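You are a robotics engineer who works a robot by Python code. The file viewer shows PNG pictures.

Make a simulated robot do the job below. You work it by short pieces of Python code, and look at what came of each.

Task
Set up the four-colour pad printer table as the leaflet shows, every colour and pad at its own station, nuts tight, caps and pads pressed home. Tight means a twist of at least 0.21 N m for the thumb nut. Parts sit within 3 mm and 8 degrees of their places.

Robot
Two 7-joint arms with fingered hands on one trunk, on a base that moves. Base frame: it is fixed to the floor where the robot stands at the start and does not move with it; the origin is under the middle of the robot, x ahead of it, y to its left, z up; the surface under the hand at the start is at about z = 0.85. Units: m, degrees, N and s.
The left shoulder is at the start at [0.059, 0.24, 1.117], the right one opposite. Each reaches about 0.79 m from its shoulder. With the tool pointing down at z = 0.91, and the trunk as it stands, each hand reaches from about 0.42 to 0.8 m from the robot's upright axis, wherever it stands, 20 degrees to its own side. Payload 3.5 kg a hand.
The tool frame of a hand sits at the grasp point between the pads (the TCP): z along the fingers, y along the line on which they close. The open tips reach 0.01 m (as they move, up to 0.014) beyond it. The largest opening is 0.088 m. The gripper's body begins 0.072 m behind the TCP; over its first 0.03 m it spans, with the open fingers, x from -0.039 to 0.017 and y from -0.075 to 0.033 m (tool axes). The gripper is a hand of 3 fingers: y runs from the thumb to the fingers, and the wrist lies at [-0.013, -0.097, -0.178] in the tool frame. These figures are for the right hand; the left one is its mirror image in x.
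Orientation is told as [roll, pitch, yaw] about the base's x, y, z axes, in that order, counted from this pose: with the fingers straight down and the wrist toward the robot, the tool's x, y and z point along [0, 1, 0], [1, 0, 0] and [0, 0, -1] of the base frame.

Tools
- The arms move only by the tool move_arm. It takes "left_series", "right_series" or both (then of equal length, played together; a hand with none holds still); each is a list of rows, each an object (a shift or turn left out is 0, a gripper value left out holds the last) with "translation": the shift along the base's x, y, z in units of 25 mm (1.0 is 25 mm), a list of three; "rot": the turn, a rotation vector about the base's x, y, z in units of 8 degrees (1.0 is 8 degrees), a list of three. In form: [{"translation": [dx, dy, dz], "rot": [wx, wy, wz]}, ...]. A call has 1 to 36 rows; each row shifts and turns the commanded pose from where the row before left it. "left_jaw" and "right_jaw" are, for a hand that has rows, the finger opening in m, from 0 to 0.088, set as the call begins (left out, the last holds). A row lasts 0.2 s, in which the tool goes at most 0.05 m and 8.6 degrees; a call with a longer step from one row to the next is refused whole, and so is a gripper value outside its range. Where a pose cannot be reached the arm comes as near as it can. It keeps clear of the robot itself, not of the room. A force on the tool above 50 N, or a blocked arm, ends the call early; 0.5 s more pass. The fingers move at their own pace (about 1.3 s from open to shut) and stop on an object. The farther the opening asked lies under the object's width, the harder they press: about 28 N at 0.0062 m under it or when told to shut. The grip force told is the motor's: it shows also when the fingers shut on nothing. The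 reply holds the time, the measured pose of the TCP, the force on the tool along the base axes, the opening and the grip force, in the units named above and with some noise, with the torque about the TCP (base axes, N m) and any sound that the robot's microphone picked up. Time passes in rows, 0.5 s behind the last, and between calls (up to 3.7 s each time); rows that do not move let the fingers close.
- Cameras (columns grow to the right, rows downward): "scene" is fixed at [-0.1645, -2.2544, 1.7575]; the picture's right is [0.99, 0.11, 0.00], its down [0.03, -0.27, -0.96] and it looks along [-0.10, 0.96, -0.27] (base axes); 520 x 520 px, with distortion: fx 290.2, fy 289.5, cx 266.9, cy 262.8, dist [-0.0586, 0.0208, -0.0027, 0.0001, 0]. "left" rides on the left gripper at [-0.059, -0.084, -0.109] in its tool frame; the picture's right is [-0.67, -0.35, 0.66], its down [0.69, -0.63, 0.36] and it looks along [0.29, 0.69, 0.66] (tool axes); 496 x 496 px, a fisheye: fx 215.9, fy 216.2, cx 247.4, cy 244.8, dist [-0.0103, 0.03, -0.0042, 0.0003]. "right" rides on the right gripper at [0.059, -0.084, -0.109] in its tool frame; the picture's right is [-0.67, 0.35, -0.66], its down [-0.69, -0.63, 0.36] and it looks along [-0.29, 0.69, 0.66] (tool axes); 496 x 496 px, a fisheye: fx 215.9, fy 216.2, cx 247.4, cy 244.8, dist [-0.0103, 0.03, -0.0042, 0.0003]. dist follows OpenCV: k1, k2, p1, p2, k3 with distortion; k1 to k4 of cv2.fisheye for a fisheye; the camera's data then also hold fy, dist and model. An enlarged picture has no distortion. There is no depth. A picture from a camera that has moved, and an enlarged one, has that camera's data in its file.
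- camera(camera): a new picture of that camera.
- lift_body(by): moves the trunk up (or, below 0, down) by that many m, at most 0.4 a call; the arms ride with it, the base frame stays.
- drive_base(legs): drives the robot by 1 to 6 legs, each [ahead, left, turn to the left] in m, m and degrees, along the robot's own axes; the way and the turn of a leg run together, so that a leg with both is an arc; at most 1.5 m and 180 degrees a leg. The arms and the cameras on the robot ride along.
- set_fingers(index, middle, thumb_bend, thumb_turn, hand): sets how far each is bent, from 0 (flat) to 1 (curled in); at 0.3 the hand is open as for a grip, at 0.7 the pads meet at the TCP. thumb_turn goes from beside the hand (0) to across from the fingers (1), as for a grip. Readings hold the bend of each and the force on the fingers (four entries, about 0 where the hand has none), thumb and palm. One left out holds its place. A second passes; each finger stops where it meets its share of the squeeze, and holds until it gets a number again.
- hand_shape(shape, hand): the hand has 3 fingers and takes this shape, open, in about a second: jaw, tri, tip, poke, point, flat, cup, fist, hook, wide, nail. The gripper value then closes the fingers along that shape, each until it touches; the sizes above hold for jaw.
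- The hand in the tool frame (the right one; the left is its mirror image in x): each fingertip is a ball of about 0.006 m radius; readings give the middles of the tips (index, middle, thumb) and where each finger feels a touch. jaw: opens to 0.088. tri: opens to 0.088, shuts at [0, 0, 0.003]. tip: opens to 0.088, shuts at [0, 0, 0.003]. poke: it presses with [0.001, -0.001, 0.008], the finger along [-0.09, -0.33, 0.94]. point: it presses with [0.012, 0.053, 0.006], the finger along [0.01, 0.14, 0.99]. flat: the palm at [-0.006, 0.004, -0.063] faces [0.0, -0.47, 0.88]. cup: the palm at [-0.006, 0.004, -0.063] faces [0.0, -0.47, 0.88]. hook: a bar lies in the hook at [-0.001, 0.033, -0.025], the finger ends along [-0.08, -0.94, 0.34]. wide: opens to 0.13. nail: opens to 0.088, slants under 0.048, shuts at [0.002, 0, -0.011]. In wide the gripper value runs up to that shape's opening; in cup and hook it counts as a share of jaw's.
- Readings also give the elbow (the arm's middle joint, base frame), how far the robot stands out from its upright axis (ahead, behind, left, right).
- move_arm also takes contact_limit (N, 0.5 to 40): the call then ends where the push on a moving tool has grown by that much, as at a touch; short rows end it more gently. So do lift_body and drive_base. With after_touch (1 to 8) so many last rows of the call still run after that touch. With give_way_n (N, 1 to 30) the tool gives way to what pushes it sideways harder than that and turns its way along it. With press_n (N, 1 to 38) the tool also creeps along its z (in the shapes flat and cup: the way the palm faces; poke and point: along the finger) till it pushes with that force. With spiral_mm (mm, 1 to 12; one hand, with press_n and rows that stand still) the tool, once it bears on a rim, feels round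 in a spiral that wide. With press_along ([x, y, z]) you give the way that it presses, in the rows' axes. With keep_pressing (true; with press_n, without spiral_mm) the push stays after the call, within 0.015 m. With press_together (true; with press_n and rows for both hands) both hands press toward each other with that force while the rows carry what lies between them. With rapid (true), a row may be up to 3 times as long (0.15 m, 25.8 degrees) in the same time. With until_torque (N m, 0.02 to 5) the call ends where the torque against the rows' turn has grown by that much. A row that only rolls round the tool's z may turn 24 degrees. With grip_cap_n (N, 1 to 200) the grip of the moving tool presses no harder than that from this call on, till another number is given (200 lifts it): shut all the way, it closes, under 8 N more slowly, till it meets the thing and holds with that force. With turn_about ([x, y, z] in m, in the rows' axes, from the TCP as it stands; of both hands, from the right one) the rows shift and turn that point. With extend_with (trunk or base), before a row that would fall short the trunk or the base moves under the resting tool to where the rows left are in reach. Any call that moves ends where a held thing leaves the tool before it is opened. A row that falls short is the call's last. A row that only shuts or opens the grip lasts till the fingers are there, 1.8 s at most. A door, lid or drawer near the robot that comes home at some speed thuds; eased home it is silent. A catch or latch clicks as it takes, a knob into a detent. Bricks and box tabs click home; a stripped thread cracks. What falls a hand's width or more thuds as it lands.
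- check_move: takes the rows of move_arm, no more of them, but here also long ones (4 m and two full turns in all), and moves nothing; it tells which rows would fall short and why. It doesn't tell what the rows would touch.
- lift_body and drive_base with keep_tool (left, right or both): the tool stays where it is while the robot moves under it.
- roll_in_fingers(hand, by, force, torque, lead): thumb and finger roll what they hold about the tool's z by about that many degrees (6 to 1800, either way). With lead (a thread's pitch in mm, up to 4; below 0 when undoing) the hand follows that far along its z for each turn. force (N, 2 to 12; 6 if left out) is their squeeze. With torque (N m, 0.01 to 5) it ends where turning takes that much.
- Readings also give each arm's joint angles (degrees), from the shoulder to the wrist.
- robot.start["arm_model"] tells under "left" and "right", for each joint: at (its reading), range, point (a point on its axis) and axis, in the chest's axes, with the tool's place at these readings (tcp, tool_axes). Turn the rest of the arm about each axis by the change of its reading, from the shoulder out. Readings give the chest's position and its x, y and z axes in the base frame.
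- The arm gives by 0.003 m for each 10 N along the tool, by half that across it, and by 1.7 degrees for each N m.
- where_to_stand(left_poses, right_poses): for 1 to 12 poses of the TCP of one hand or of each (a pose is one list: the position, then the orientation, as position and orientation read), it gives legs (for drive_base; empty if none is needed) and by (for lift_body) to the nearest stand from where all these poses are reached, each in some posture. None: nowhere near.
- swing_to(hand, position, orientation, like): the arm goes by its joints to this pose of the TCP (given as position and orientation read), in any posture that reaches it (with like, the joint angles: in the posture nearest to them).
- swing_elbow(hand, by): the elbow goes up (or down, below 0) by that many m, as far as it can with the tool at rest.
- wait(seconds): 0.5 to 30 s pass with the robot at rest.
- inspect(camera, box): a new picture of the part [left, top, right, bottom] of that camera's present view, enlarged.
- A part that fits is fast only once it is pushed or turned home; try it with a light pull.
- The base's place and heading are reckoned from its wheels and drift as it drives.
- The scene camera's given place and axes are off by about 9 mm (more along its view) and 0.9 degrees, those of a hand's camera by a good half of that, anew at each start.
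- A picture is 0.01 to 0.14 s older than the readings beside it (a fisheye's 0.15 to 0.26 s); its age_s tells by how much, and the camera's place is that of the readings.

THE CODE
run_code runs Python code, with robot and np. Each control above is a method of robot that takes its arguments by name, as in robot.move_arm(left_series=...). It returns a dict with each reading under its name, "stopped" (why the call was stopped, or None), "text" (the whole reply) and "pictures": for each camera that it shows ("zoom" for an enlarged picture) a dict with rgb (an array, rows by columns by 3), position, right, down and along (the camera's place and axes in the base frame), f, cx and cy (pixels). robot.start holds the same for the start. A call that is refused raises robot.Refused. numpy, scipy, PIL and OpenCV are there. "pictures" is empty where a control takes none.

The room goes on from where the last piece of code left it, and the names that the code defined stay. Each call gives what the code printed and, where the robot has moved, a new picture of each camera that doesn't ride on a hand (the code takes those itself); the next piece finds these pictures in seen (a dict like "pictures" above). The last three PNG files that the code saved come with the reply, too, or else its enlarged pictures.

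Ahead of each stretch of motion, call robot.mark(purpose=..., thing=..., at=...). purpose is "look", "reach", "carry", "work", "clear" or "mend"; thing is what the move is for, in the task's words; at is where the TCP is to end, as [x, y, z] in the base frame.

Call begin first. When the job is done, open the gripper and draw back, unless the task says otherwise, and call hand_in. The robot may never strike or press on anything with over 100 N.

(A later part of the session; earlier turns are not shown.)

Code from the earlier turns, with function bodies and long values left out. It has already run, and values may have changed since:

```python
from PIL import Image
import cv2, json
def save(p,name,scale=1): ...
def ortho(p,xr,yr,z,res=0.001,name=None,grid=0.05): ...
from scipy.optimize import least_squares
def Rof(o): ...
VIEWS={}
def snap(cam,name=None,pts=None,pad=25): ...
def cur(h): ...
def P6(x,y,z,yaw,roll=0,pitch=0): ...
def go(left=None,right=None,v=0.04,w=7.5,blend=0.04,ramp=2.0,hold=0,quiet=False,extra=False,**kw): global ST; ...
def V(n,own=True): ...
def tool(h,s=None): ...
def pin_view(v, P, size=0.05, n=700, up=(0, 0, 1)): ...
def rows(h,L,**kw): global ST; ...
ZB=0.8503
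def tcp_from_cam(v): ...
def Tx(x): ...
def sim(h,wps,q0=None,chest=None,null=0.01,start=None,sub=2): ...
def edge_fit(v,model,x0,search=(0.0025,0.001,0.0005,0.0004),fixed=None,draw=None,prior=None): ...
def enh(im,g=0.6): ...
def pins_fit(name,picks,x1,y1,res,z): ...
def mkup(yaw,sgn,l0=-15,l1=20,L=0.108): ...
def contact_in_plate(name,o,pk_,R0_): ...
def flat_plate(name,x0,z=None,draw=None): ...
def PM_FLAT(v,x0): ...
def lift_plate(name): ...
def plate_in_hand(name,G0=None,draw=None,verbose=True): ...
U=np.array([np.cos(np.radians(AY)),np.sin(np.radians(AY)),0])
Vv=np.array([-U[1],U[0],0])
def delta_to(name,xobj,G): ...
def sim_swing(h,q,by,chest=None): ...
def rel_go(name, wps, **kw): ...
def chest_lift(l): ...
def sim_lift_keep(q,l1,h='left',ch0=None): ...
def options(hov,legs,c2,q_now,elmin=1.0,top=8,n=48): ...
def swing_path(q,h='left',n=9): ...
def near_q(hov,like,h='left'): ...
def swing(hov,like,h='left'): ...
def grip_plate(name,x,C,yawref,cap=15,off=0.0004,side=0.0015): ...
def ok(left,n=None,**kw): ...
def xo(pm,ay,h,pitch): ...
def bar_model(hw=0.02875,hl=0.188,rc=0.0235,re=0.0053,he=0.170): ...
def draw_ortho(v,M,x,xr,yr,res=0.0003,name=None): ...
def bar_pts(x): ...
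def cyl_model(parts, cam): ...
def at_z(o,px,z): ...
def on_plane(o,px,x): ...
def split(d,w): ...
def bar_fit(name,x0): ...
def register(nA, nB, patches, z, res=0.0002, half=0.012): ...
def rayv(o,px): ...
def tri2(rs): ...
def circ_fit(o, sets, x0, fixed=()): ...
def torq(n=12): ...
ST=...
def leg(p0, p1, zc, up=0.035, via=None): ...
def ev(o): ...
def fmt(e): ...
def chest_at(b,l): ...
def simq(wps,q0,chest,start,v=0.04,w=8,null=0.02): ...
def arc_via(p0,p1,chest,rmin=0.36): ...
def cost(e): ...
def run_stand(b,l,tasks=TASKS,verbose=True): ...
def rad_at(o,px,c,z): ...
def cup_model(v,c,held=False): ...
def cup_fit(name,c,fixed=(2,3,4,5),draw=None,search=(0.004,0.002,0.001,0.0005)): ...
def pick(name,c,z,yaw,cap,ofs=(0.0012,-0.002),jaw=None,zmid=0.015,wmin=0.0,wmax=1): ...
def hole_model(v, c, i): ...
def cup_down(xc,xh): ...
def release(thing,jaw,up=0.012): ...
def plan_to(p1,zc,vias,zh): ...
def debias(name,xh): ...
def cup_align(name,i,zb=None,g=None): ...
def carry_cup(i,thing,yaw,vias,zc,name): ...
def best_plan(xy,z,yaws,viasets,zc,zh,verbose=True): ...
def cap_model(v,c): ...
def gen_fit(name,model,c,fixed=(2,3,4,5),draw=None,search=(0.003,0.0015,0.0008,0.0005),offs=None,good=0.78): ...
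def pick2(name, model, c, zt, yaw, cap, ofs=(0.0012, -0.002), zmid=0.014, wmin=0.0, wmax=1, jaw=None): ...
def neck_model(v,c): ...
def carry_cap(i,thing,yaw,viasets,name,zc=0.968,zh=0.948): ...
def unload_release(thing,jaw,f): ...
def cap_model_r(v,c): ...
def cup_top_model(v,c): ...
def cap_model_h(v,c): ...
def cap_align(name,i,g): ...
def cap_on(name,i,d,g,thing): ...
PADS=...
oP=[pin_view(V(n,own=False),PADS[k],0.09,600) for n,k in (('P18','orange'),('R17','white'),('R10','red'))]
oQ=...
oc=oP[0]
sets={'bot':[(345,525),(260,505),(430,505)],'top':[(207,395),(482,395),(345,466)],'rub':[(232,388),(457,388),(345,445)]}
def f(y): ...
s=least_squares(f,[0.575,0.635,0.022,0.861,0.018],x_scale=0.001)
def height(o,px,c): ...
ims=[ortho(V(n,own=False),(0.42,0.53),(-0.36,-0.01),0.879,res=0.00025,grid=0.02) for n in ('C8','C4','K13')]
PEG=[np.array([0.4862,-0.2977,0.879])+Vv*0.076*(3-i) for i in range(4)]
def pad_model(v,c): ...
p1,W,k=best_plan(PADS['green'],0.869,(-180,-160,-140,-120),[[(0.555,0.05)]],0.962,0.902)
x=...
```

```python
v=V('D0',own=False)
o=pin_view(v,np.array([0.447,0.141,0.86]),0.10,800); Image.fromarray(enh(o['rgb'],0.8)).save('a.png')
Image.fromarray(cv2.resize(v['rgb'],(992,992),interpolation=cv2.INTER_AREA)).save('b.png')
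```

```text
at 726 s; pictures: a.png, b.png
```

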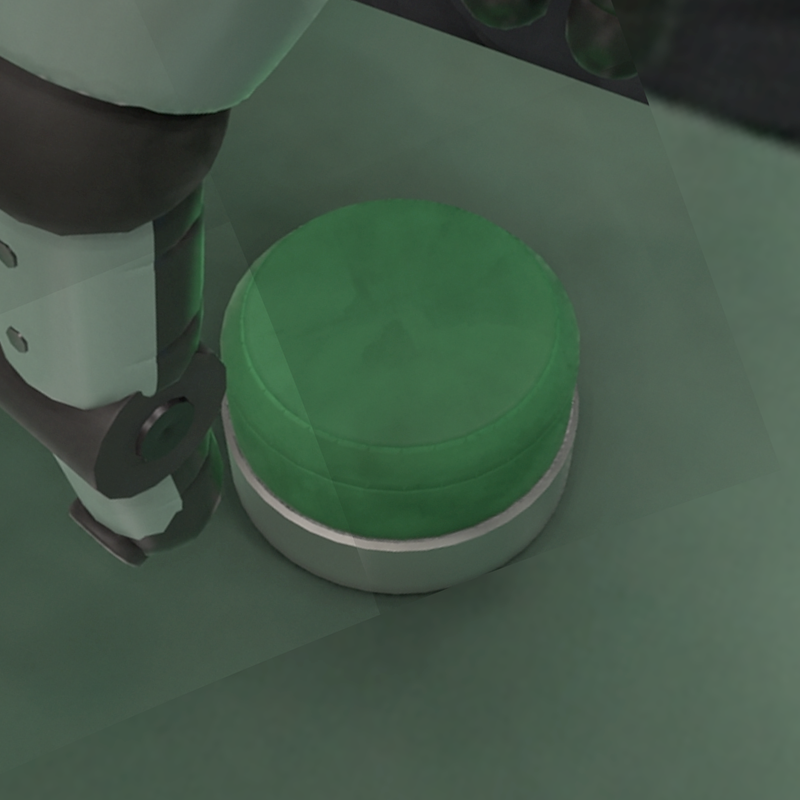

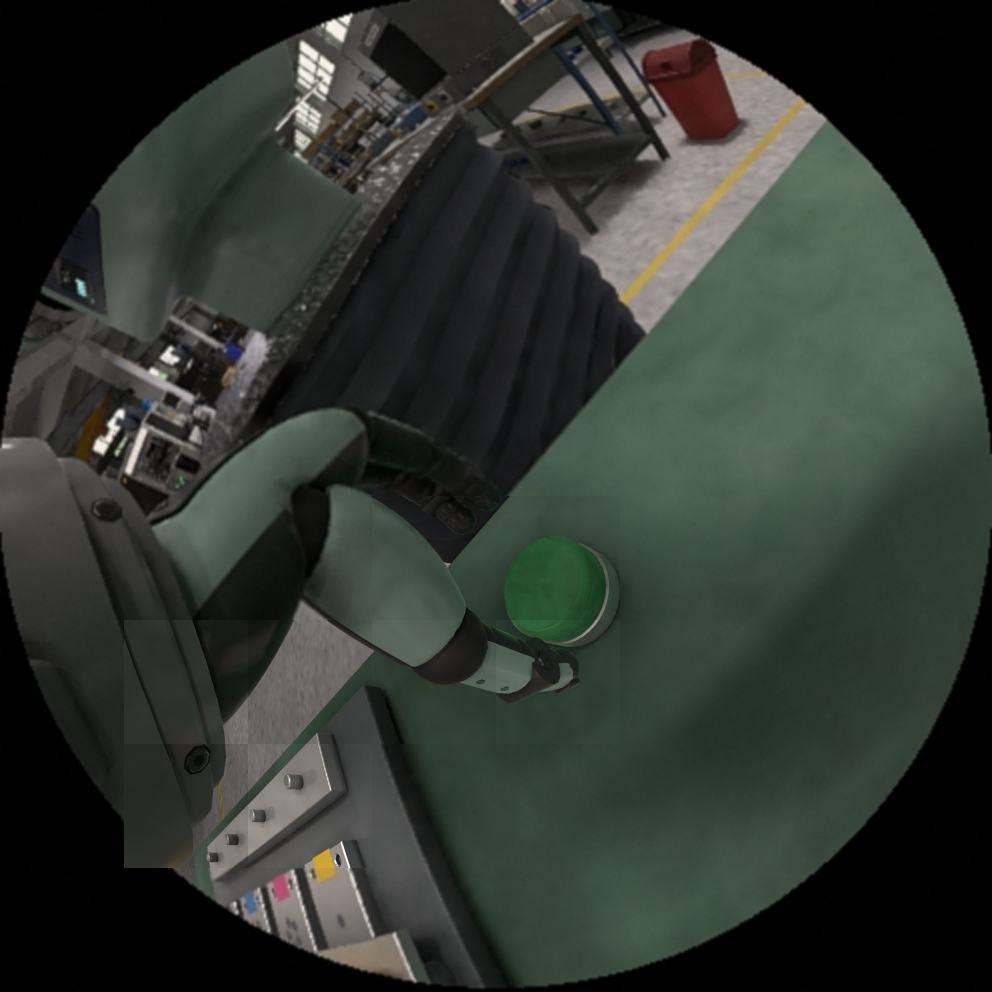

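```python
xg=x.copy()
robot.mark(purpose='reach',thing='green pad',at=[0.447,0.141,0.868])
k=pick2('D0',pad_model,xg,0.0175,-180,10,ofs=(0.0,-0.002),wmin=0.025,wmax=0.047); print(k)
P,R=tool('left'); snap('left','D0c',[P,xg[:3]],pad=25)
o=pin_view(V('D0c',own=False),xg[:3]+[0,0,0.012],0.08,800); Image.fromarray(enh(o['rgb'],0.8)).save('a.png')
```

```text
D0b (55, 62, 0.34) [0.4475 0.1427 0.8492 0.     0.     0.    ]
trim [ 0.002   0.0017 -0.0011]
t=728.4 stopped=None
 left pos [0.4467, 0.1407, 0.8685] ori [0.0, -0.2, 179.7] F [-0.2, -0.3, 0.5] T [0.0, 0.03, -0.01] w 0.0382 grip 9.9 elbow [0.46, 0.4, 1.02] q [-4, 46, -12, 125, 130, -133, -45]
   tips [[-0.0056, 0.0237, 0.0025], [0.009, 0.0224, 0.0034], [0.0002, -0.0286, 0.0027]] ff [0.6, 0.5, 0.0, 0.1, 1.0, 0.0]
 base [0.1166, 0.1081, -46.1] chest [0.1114, 0.1114, 1.2335]
 left_mean force: [-0.25, -0.19, -0.05]
 left_touch: [[-0.0037, 0.0183, 0.0054], [0.0074, 0.0179, 0.0054], [-0.0003, -0.0242, 0.0055]]
 right_mean force: [-0.25, -0.22, 0.21]
 left joints allow a turn about the tool's z of: [140.0, -90.0]
True
at 728 s; pictures: scene, c.png, a.png
```

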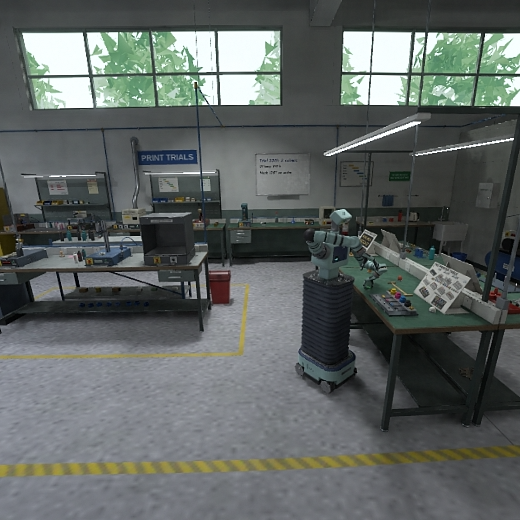

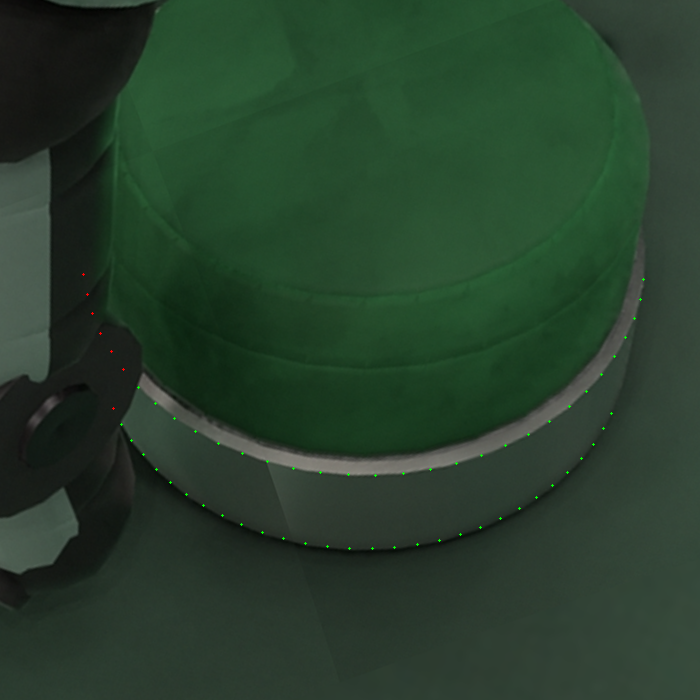

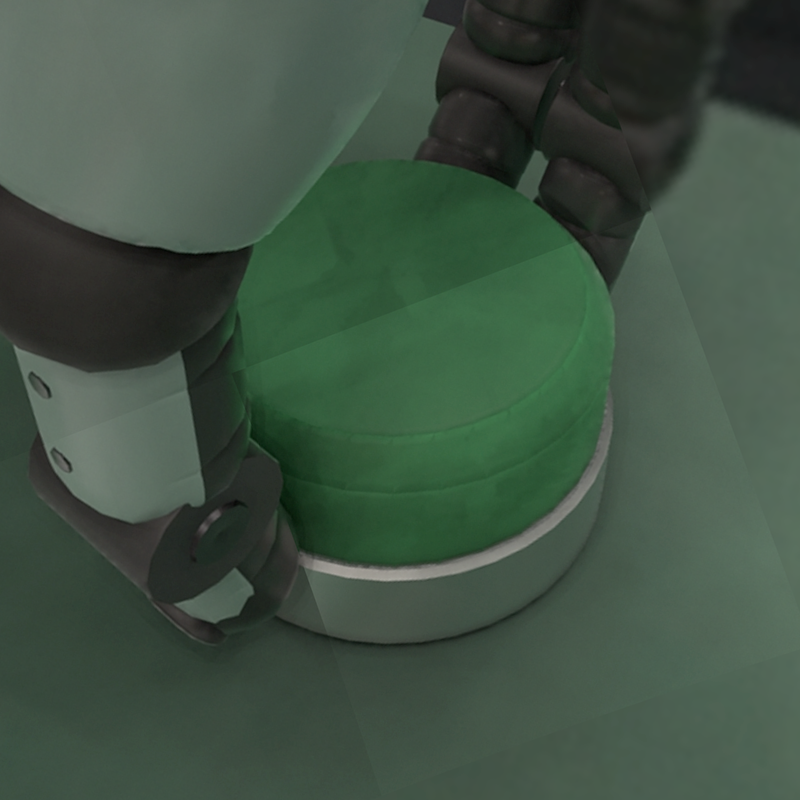

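```python
rd=VIEWS['D0c']['reading']; print({k:rd[k] for k in rd if k.startswith('left') and k not in('left_joint angles',)})
xh,qh=gen_fit('D0c',pad_model,xg,fixed=(5,),search=(0.002,0.001,0.0005),draw='c.png',good=0.7)
P,R=tcp_from_cam(VIEWS['D0c']); gG=R.T@(xh[:3]-P); print('in hand',gG.round(4))
for yw in(-140,-125,-110,-95,-80):
    Rr=Rof(np.array([0,0,float(yw)])); h=np.array(PEG[2])-Rr@[gG[0],gG[1],0]
    p1=P6(h[0],h[1],0.897,yw); W=plan_to(p1,0.945,[(0.455,-0.03)],0.93); print(yw,fmt(ev(sim('left',W+[p1]))))
```

```text
{}
D0c (46, 62, 0.19) [ 0.4474  0.1403  0.8516  0.2879 -0.7767  0.    ]
in hand [ 0.001  -0.0012  0.0172]
-140 m  13 err 0.000 ez 1.022 dq  5 trav  300 q [  44.   13.  -24.   75.   94. -104.  -26.] E [0.49 0.1  1.03]
-125 m  13 err 0.000 ez 1.010 dq  4 trav  311 q [ 39.  13. -23.  83.  83. -97. -13.] E [0.48 0.12 1.01]
-110 m  13 err 0.000 ez 0.997 dq  4 trav  330 q [ 36.  13. -24.  89.  72. -93.   1.] E [0.47 0.14 1.  ]
-95 m  13 err 0.000 ez 0.988 dq  4 trav  353 q [ 33.  12. -26.  94.  60. -91.  17.] E [0.46 0.14 0.99]
-80 m  13 err 0.000 ez 0.982 dq  5 trav  376 q [ 31.  11. -28.  97.  48. -93.  35.] E [0.45 0.14 0.98]
at 728 s; pictures: c.png
```

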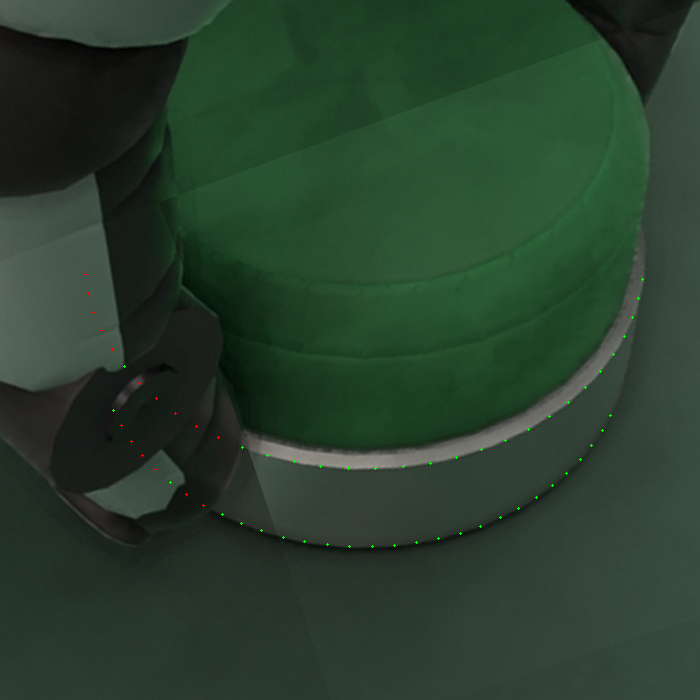

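```python
def carry_pad(i,thing,yaw,g,vias,name,zc=0.945,zl=0.905,hover=0.038,**kw):
    R=Rof(np.array([0,0,float(yaw)])); h=np.array(PEG[i])-R@[g[0],g[1],0]; zf=0.879+g[2]; zh=zf+hover
    p1=P6(h[0],h[1],zf,yaw); W=plan_to(p1,zc,vias,zh); W[0][2]=zl; W[-2][2]=max(zh+0.004,zc-0.006)
    print(fmt(ev(sim('left',W+[p1])))); k=ok(W+[p1]); print(k)
    if not k[0]: return False
    robot.mark(purpose='carry',thing=thing,at=[float(h[0]),float(h[1]),float(zf)])
    r=go(W,v=0.04,blend=0.03,hold=2,extra=True,**kw)
    P,R=tool('left'); nb=[np.array(PEG[i])+s*0.076*np.r_[Vv[:2],0] for s in(-1,0,0.5,1)]
    snap('left',name,[P]+nb,pad=32)
    o=pin_view(V(name,own=False),np.array(PEG[i])+[0,0,0.015],0.13,900); Image.fromarray(enh(o['rgb'],0.8)).save('a.png'); return True
carry_pad(2,'green pad',-110,gG,[(0.455,-0.03)],'E0')
```

```text
m  15 err 0.000 ez 0.995 dq  4 trav  310 q [ 35.  12. -23.  89.  71. -94.   1.] E [0.47 0.13 1.  ]
(True, 'every row is in reach')
t=731.6 stopped=None
 left pos [0.4736, -0.2254, 0.9335] ori [0.5, 0.3, -109.9] F [-0.3, 0.1, -0.3] T [0.0, -0.02, -0.02] w 0.0338 grip 9.8 elbow [0.47, 0.12, 1.0] q [38, 13, -22, 94, 74, -102, 8]
   tips [[-0.0052, 0.0222, 0.0029], [0.0103, 0.022, 0.0032], [-0.0003, -0.0261, 0.0027]] ff [6.1, 3.3, 0.0, 0.0, 9.1, 0.1]
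 base [0.1167, 0.1081, -46.1] chest [0.1125, 0.1098, 1.2324]
 left_mean force: [-0.16, -0.44, -0.56]
 left_touch: [[-0.0043, 0.0192, 0.0045], [0.008, 0.0184, 0.0036], [0.0008, -0.0215, 0.0025]]
 right_mean force: [-0.12, -0.13, -0.28]
 left joints allow a turn about the tool's z of: [120.0, -70.0]
at 732 s; pictures: scene, a.png
```

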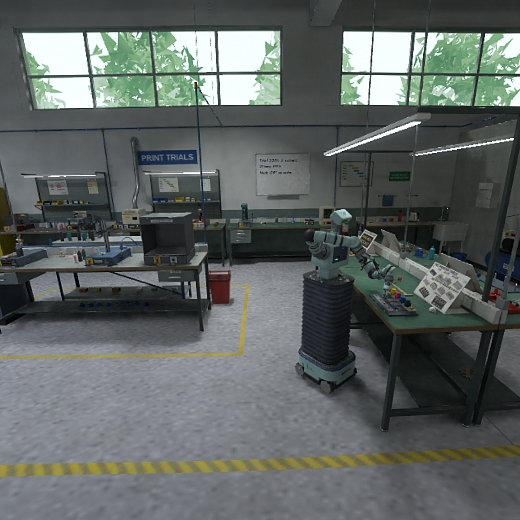

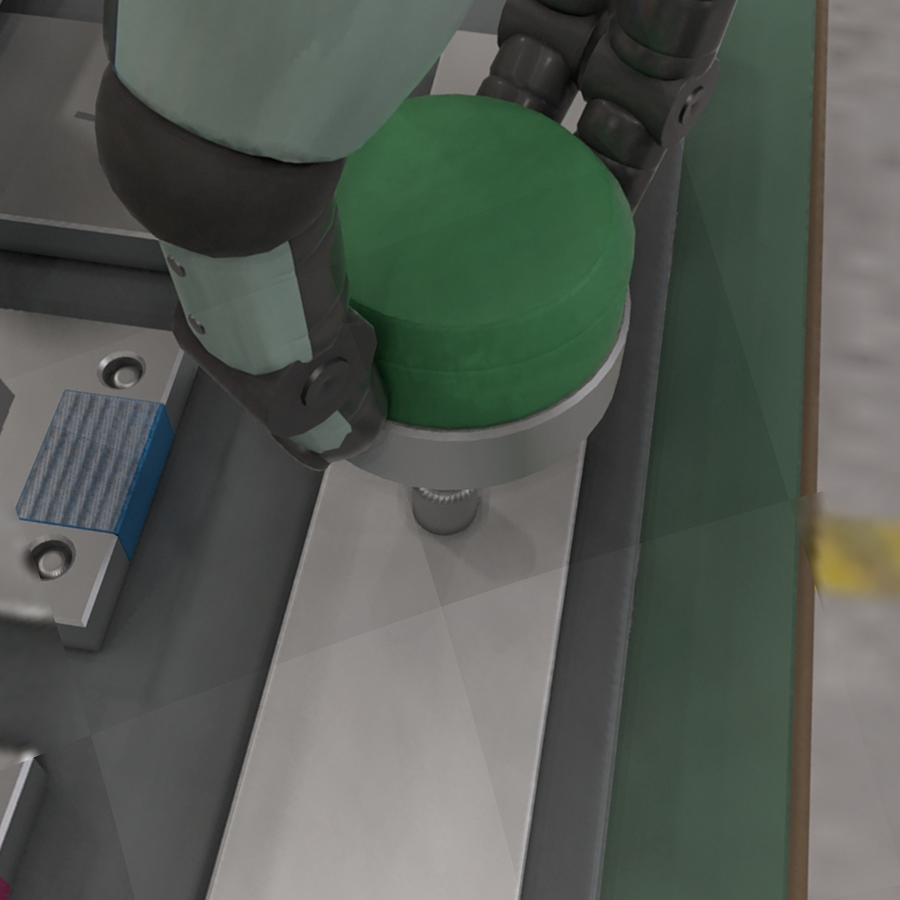

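```python
U3=np.r_[U[:2],0]; V3=np.r_[Vv[:2],0]
def pad_model_h(v,c):
    az=np.arctan2(v['position'][1]-c[1],v['position'][0]-c[0])
    return cyl_model([(0.0219,0,-35,68,34),(0.0219,0.0103,-20,95,36)],az)
def peg_model(v,c):
    az=np.arctan2(v['position'][1]-c[1],v['position'][0]-c[0])
    return cyl_model([(0.005,0,-75,75,24)],az)
def pegtop_model(v,c):
    return cyl_model([(0.005,0,-180,170,30)],0)
v=V('E0',own=False); P,R=tcp_from_cam(VIEWS['E0'])
xh,qh=gen_fit('E0',pad_model_h,P+R@gG,fixed=(5,),search=(0.0012,0.0007,0.0004),good=0.85); o1=edge_fit.last
print('in hand',(R.T@(xh[:3]-P)).round(4))
xp,qp=gen_fit('E0',peg_model,np.array(PEG[2]),fixed=(2,3,4,5),search=(0.001,0.0005),good=0.85); o2=edge_fit.last
xq,qq=gen_fit('E0',peg_model,np.array(PEG[1]),fixed=(2,3,4,5),search=(0.001,0.0005),good=0.85); o3=edge_fit.last
Image.fromarray(np.hstack([enh(o['rgb'],0.8) for o in(o1,o2,o3)])).save('b.png')
c=np.array(PEG[2]); im=ortho(v,(c[0]-0.06,c[0]+0.05),(c[1]-0.02,c[1]+0.11),0.879,res=0.00012,grid=0.01); Image.fromarray(enh(im,0.8)).save('a.png')
print(np.linalg.norm(xq[:2]-xp[:2]))
```

```text
E0 (67, 70, 0.18) [ 0.4775 -0.2231  0.9169  0.619  -0.3338  0.    ]
in hand [ 0.0016 -0.0019  0.0171]
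E0 (24, 24, 0.04) [ 0.478  -0.2213  0.879   0.      0.      0.    ]
E0 (24, 24, 0.05) [ 0.4692 -0.1458  0.879   0.      0.      0.    ]
0.07600464567380351
at 732 s; pictures: a.png
```

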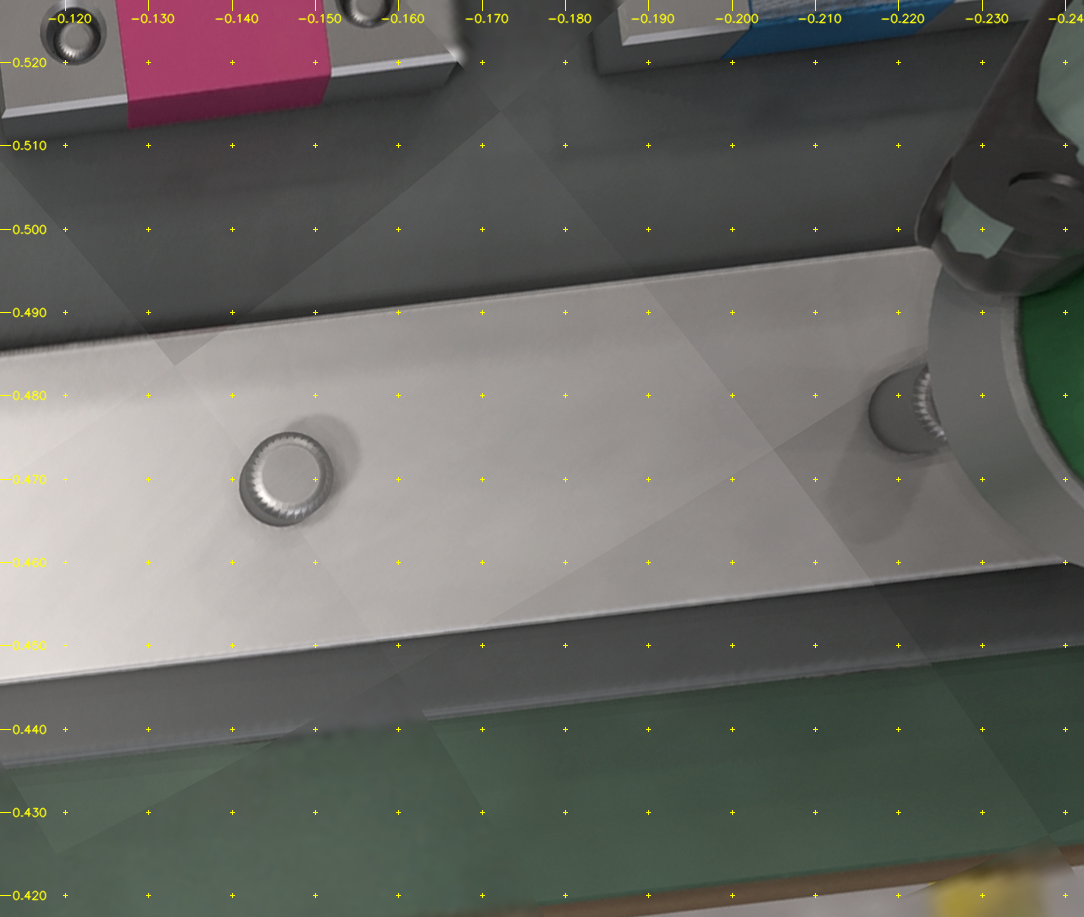

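```python
def pad_align(name,i,g,ref):
    # ref: index of a free peg that the camera sees
    P,R=tcp_from_cam(VIEWS[name])
    xh,qh=gen_fit(name,pad_model_h,P+R@np.array(g),fixed=(5,),search=(0.0012,0.0007,0.0004),good=0.85); o1=edge_fit.last
    xq,qq=gen_fit(name,peg_model,np.array(PEG[ref]),fixed=(2,3,4,5),search=(0.001,0.0005),good=0.9); o2=edge_fit.last
    Image.fromarray(np.hstack([enh(o['rgb'],0.8) for o in(o1,o2)])).save('b.png')
    tg=xq[:3]-(i-ref)*0.076*V3; d=tg+[0,0,0.009]-xh[:3]; gi=R.T@(xh[:3]-P); print('in hand',gi.round(4),'delta to peg top',d.round(4))
    return d,gi,(qh[0]>0.7*qh[1] and qq[0]>0.7*qq[1])
d=xp[:3]+[0,0,0.009]-xh[:3]; gG=R.T@(xh[:3]-P); a=-d[2]-0.003; print(d)
r=rows('left',[[d[0]*0.4,d[1]*0.4,-a*0.35],[d[0]*0.4,d[1]*0.4,-a*0.4],[d[0]*0.2,d[1]*0.2,-a*0.25],[0,0,0],[0,0,0]],quiet=True)
P,R=tool('left'); snap('left','E1',[P,PEG[2],PEG[1],(np.array(PEG[1])+PEG[2])/2],pad=30); d,gG,good=pad_align('E1',2,gG,1)
c=np.array(PEG[2]); im=ortho(V('E1',own=False),(c[0]-0.06,c[0]+0.05),(c[1]-0.02,c[1]+0.11),0.879,res=0.00012,grid=0.01); Image.fromarray(enh(im,0.8)).save('a.png')
```

```text
[ 0.0004768   0.00172152 -0.02892487]
E1 (68, 70, 0.18) [ 0.4781 -0.2214  0.89    0.7086 -0.3576  0.    ]
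E1 (24, 24, 0.09) [ 0.4687 -0.1473  0.879   0.      0.      0.    ]
in hand [ 0.0013 -0.002   0.017 ] delta to peg top [-0.0006 -0.0015 -0.002 ]
at 733 s; pictures: scene, b.png, a.png
```

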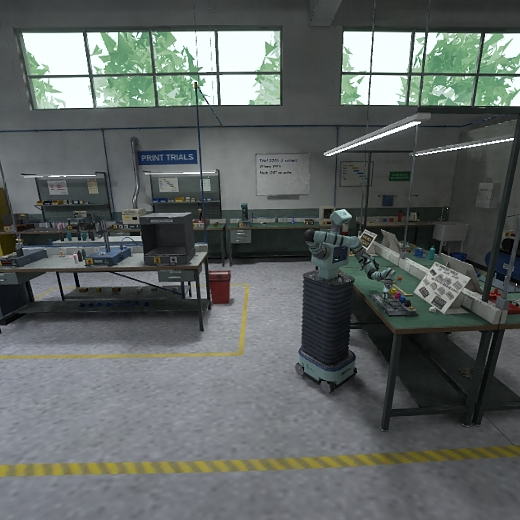

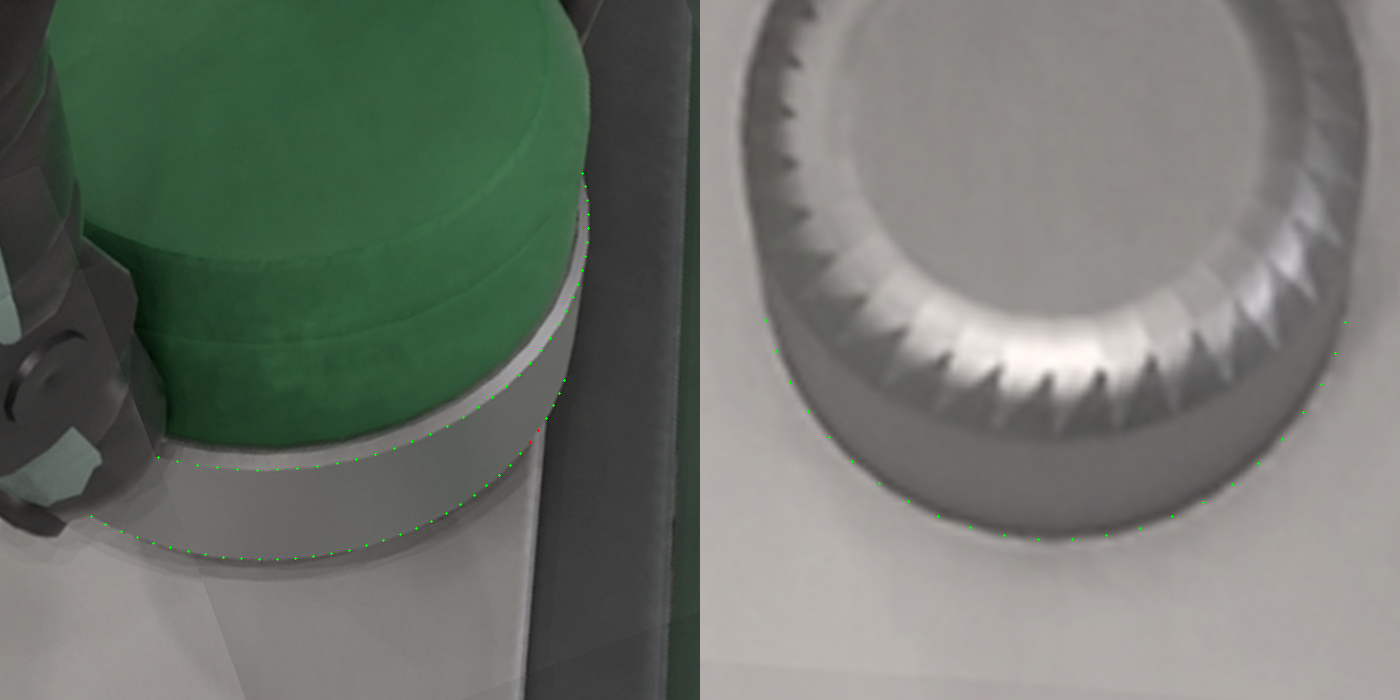

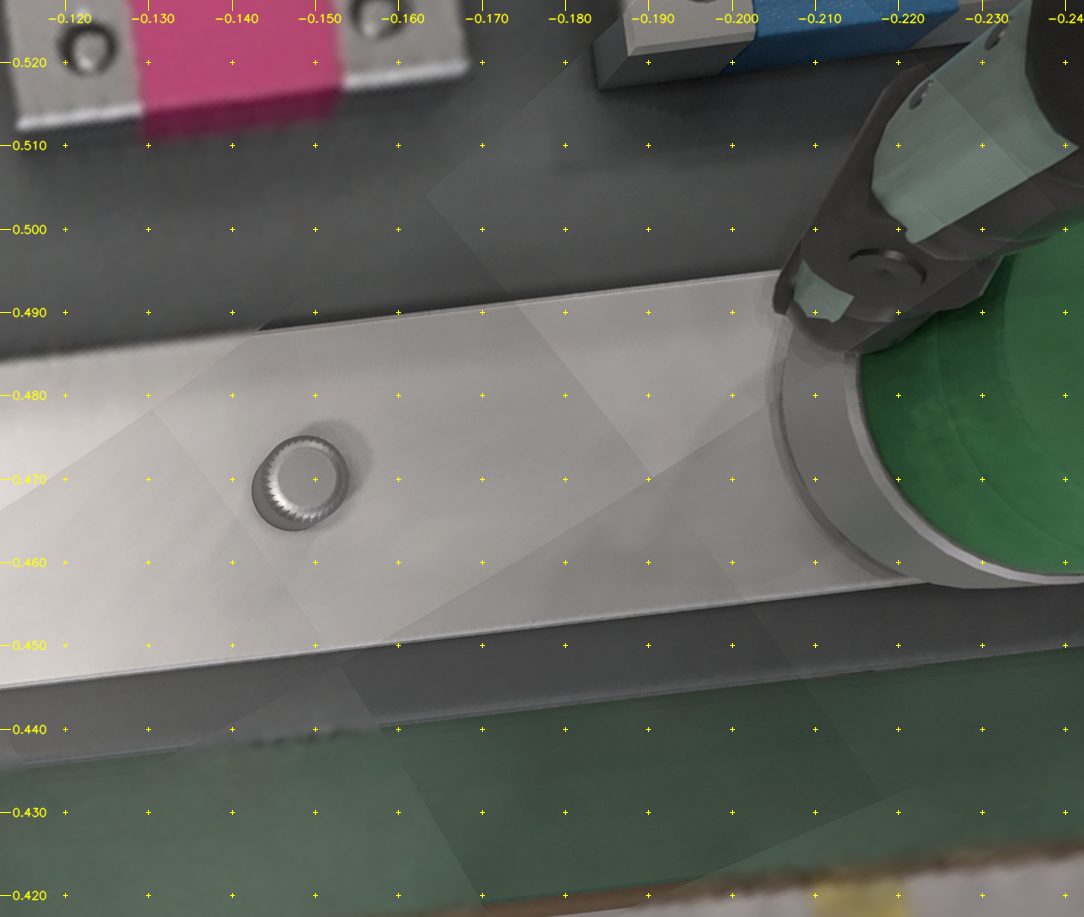

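```python
z0=ST['left_position'][2]; n=int(np.ceil((-d[2]+0.011)/0.0015))
r=rows('left',[[d[0],d[1],-0.0002]]+[[0,0,-0.0015]]*n,contact_limit=3.5); dn=z0-r['left_position'][2]; print('down',round(dn,4),'of gap',round(-d[2],4))
P,R=tool('left'); snap('left','E2',[P,PEG[2],PEG[1],(np.array(PEG[1])+PEG[2])/2],pad=30); d2,g2,good=pad_align('E2',2,gG,1)
o=pin_view(V('E2',own=False),np.array(PEG[2])+[0,0,0.01],0.08,800); Image.fromarray(enh(o['rgb'],0.8)).save('a.png')
```

```text
t=735.1 stopped=stopped in row 10 (left hand): the force on the tool changed by as much as was asked; the commanded pose now lies on the row's line, as far along as the tool got
 left pos [0.4753, -0.2223, 0.8984] ori [0.5, 0.3, -109.9] F [0.4, 1.4, -0.6] T [0.01, 0.03, -0.03] w 0.0344 grip 9.9 elbow [0.47, 0.14, 0.99] q [35, 13, -24, 91, 71, -95, 2]
   tips [[-0.005, 0.0214, 0.003], [0.0103, 0.022, 0.0032], [-0.0003, -0.0255, 0.0018]] ff [6.0, 2.9, 0.0, 0.1, 9.7, 0.0]
 base [0.1166, 0.1082, -46.1] chest [0.1124, 0.1099, 1.2321]
 left_touch: [[-0.0037, 0.0177, 0.004], [0.0093, 0.0179, 0.0044], [0.0001, -0.0221, 0.003]]
 left joints allow a turn about the tool's z of: [100.0, -70.0]
 heard: snap
 stopped in row 10 (left hand): the force on the tool changed by as much as was asked; the commanded pose now lies on the row's line, as far along as the tool got
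down 0.0093 of gap 0.002
E2 (68, 70, 0.15) [ 0.477  -0.2205  0.8812  0.3554 -0.1093  0.    ]
E2 (24, 24, 0.12) [ 0.4684 -0.1461  0.879   0.      0.      0.    ]
in hand [ 0.0012 -0.0027  0.016 ] delta to peg top [ 0.0001 -0.0011  0.0068]
at 735 s; pictures: scene, b.png, a.png
```

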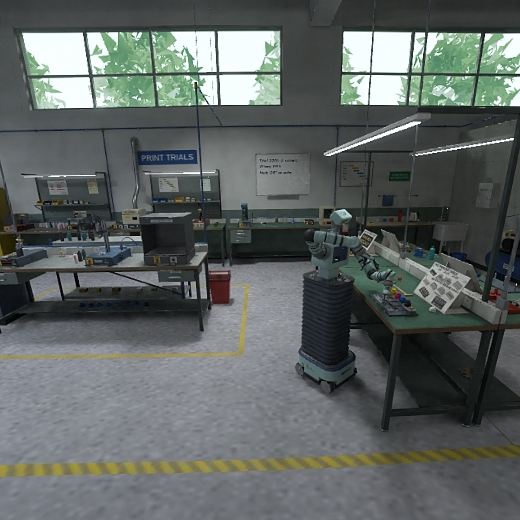

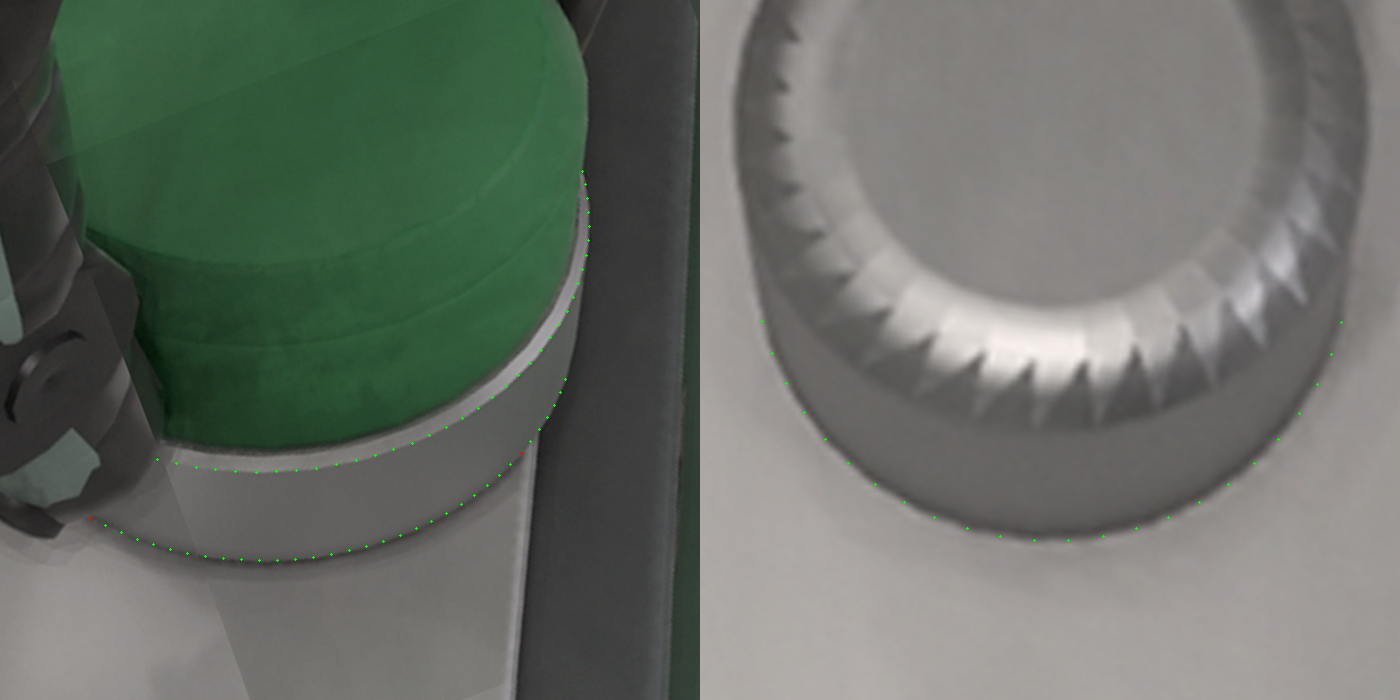

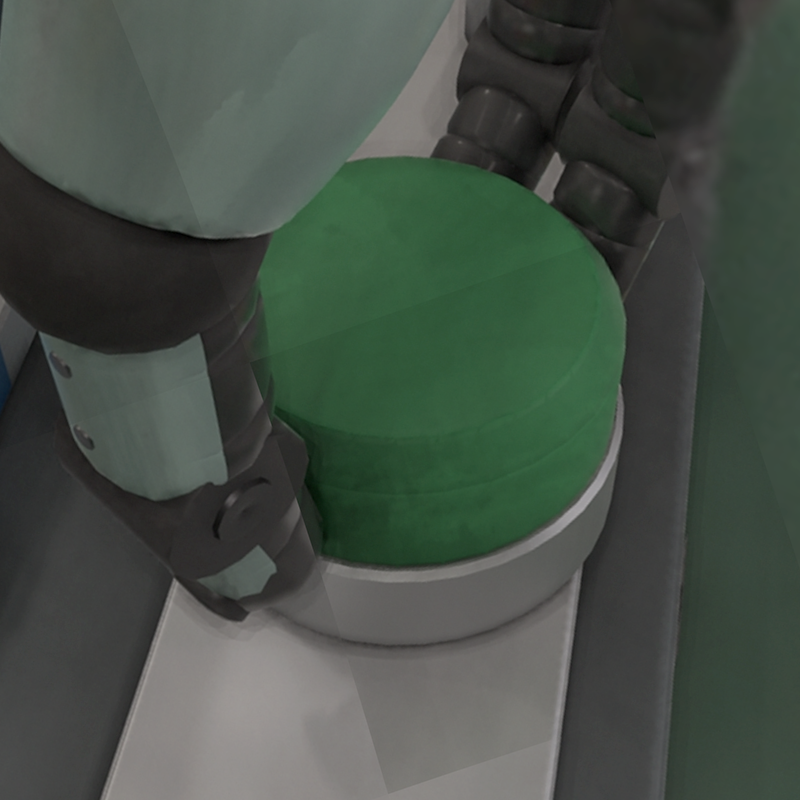

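```python
robot.mark(purpose='work',thing='green pad',at=[0.4753,-0.2223,0.896])
r=rows('left',[[0,0,0]]*7,press_n=14,left_jaw=0.0,grip_cap_n=22)
P,R=tool('left'); snap('left','E3',[P,PEG[2],PEG[1],(np.array(PEG[1])+PEG[2])/2],pad=30); d2,g2,good=pad_align('E3',2,gG,1)
o=pin_view(V('E3',own=False),np.array(PEG[2])+[0,0,0.01],0.08,800); Image.fromarray(enh(o['rgb'],0.8)).save('a.png')
```

```text
t=736.7 stopped=None
 left pos [0.4751, -0.2227, 0.8972] ori [0.7, 0.1, -109.9] F [0.2, 1.2, 12.8] T [0.04, -0.06, 0.02] w 0.0310 grip 21.9 elbow [0.47, 0.14, 0.99] q [35, 13, -24, 91, 71, -94, 2]
   tips [[-0.005, 0.0214, 0.003], [0.0108, 0.0204, 0.0017], [0.0003, -0.0248, 0.0031]] ff [14.2, 8.1, 0.0, 0.0, 24.3, 0.0]
 base [0.1167, 0.1081, -46.1] chest [0.1099, 0.1112, 1.233]
 left_mean force: [0.13, 1.76, 11.73]
 left_touch: [[-0.0043, 0.0175, 0.0037], [0.0086, 0.0174, 0.0059], [-0.0008, -0.023, 0.0031]]
 right_mean force: [0.0, -0.01, -0.19]
 left joints allow a turn about the tool's z of: [100.0, -70.0]
E3 (66, 70, 0.14) [ 0.4769 -0.2199  0.8809  0.4308  0.0637  0.    ]
E3 (12, 24, 1.26) [ 0.4717 -0.1473  0.879   0.      0.      0.    ]
in hand [ 0.0017 -0.0026  0.0157] delta to peg top [ 0.0036 -0.0029  0.0071]
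at 737 s; pictures: scene, b.png, a.png
```

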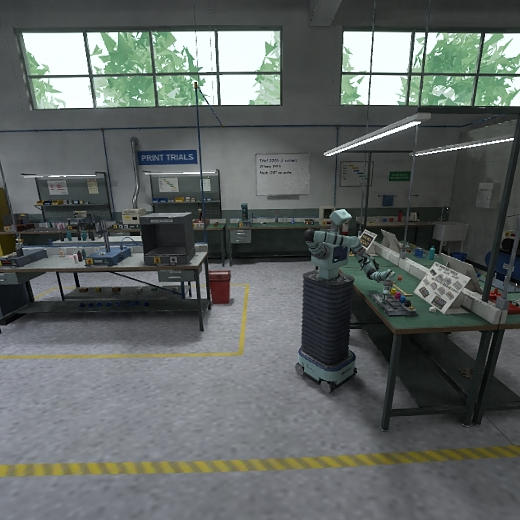

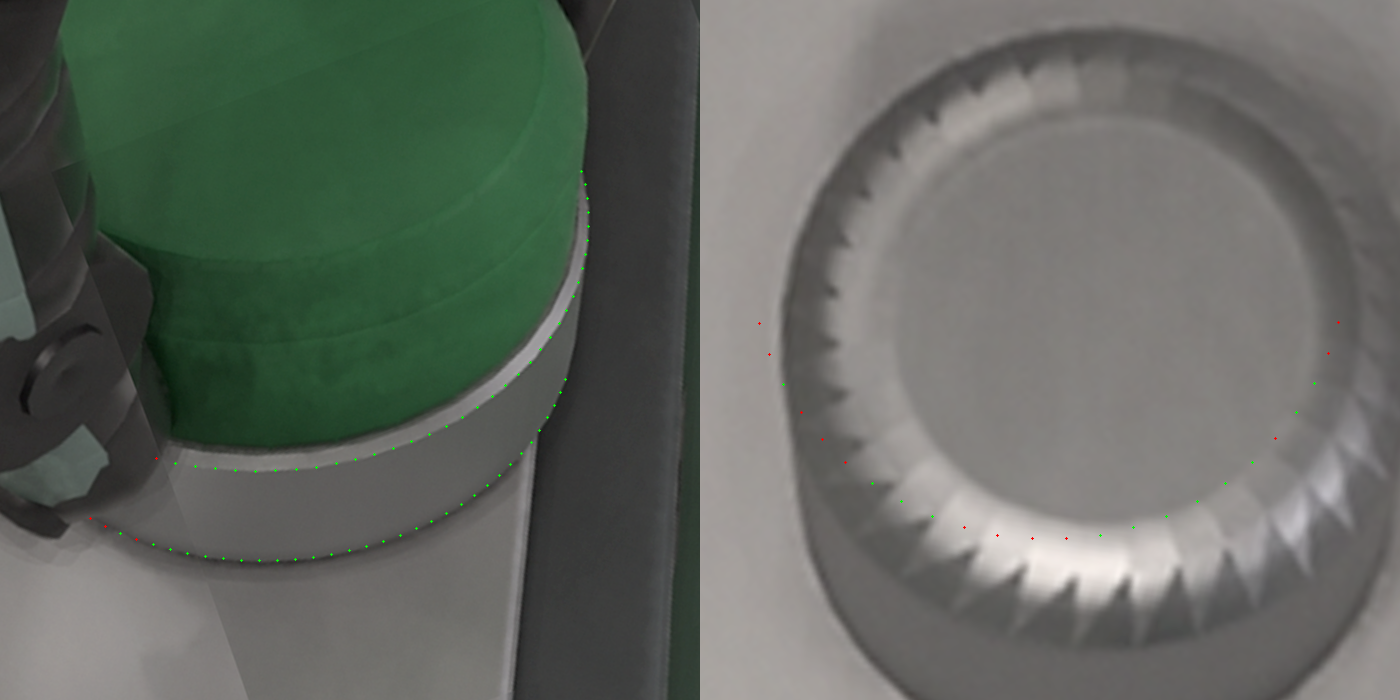

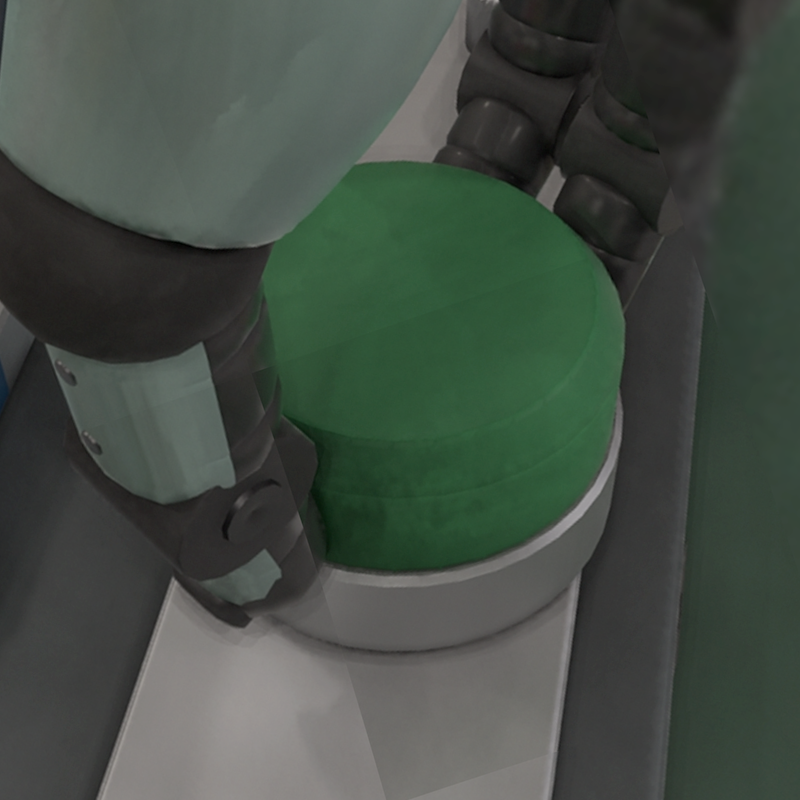

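```python
for r_ in(0.0219,0.0220,0.0221,0.0222):
    def m(v,c):
        az=np.arctan2(v['position'][1]-c[1],v['position'][0]-c[0]); return cyl_model([(r_,0,-35,68,34),(r_,0.0103,-20,95,36)],az)
    xx,qq=gen_fit('E2',m,np.array([0.477,-0.2205,0.8812]),fixed=(5,),search=(0.0012,0.0007,0.0004),good=0.85)
    print(r_,(xx[:3]-(np.array([0.4684,-0.1461,0.879])-0.076*V3)).round(4))
print(PADS)
c0=cur('left'); O=np.array([0.5813,0.6284])
for yw in(-110,-90,-70,-50,-30):
  for vias in ([(0.60,-0.03),(0.635,0.30)],[(0.52,-0.03),(0.58,0.30)],[(0.66,-0.03),(0.70,0.30)]):
    p1=P6(*O,0.875,yw); W=plan_to(p1,0.968,vias,0.93); print(yw,vias,fmt(ev(sim('left',W+[p1]))))
Image.fromarray(np.zeros((8,8,3),np.uint8)).save('a.png')
```

```text
E2 (67, 70, 0.14) [ 0.477  -0.2206  0.8811  0.3323 -0.0455  0.    ]
0.0219 [-0.0002  0.001   0.0021]
E2 (68, 70, 0.15) [ 0.4771 -0.2209  0.8806  0.4914 -0.0558  0.    ]
0.022 [-0.      0.0007  0.0016]
E2 (68, 70, 0.18) [ 0.4772 -0.2211  0.8804  0.6252 -0.1148  0.    ]
0.0221 [0.0001 0.0005 0.0014]
E2 (68, 70, 0.19) [ 0.4774 -0.2215  0.8799  0.7507 -0.048   0.    ]
0.0222 [0.0002 0.0001 0.0009]
{'white': array([ 0.79798636, -0.28418562,  0.87      ]), 'red': array([0.80771053, 0.40381561, 0.87      ]), 'green': array([0.44630573, 0.13870117, 0.865     ]), 'orange': array([0.58131604, 0.62835271, 0.88      ])}
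-110 [(0.6, -0.03), (0.635, 0.3)] m   4 err 0.002 ez 0.997 dq 11 trav  716 q [ -19.   68.   58.    6.  119. -141. -107.] E [0.48 0.49 1.15]
-110 [(0.52, -0.03), (0.58, 0.3)] m   4 err 0.002 ez 0.997 dq 11 trav  758 q [ -19.   68.   56.    6.  121. -141. -108.] E [0.48 0.49 1.15]
-110 [(0.66, -0.03), (0.7, 0.3)] m   4 err 0.002 ez 0.997 dq 11 trav  692 q [ -19.   68.   58.    6.  119. -141. -107.] E [0.48 0.49 1.15]
-90 [(0.6, -0.03), (0.635, 0.3)] m  14 err 0.000 ez 0.997 dq  7 trav  614 q [ -29.   56.   67.   29.  128. -138.  -81.] E [0.42 0.51 1.11]
-90 [(0.52, -0.03), (0.58, 0.3)] m  12 err 0.000 ez 0.997 dq  8 trav  660 q [ -29.   56.   65.   29.  130. -137.  -82.] E [0.41 0.51 1.12]
-90 [(0.66, -0.03), (0.7, 0.3)] m  14 err 0.000 ez 0.997 dq  6 trav  590 q [ -28.   56.   68.   29.  128. -138.  -81.] E [0.42 0.51 1.11]
-70 [(0.6, -0.03), (0.635, 0.3)] m  23 err 0.000 ez 0.997 dq  6 trav  562 q [ -32.   46.   74.   45.  125. -127.  -66.] E [0.37 0.51 1.09]
-70 [(0.52, -0.03), (0.58, 0.3)] m   9 err 0.000 ez 0.996 dq  7 trav  613 q [ -33.   47.   72.   45.  126. -125.  -67.] E [0.37 0.51 1.09]
-70 [(0.66, -0.03), (0.7, 0.3)] m  25 err 0.000 ez 0.997 dq  5 trav  532 q [ -32.   46.   75.   45.  124. -127.  -66.] E [0.37 0.51 1.09]
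-50 [(0.6, -0.03), (0.635, 0.3)] m  20 err 0.000 ez 0.997 dq  5 trav  524 q [ -34.   37.   78.   59.  117. -114.  -53.] E [0.33 0.5  1.06]
-50 [(0.52, -0.03), (0.58, 0.3)] m   6 err 0.000 ez 0.994 dq  6 trav  577 q [ -35.   38.   77.   59.  118. -112.  -54.] E [0.33 0.51 1.07]
-50 [(0.66, -0.03), (0.7, 0.3)] m  25 err 0.000 ez 0.997 dq  4 trav  487 q [ -33.   37.   79.   59.  116. -115.  -53.] E [0.33 0.5  1.06]
-30 [(0.6, -0.03), (0.635, 0.3)] m  16 err 0.000 ez 0.997 dq  4 trav  490 q [ -34.   29.   81.   71.  106. -101.  -39.] E [0.3  0.49 1.04]
-30 [(0.52, -0.03), (0.58, 0.3)] m   3 err 0.000 ez 0.992 dq  5 trav  547 q [-36.  30.  79.  71. 108. -98. -40.] E [0.29 0.49 1.05]
-30 [(0.66, -0.03), (0.7, 0.3)] m  26 err 0.000 ez 0.997 dq  4 trav  452 q [ -33.   29.   82.   71.  106. -102.  -39.] E [0.3  0.49 1.04]
at 737 s; pictures: a.png
```

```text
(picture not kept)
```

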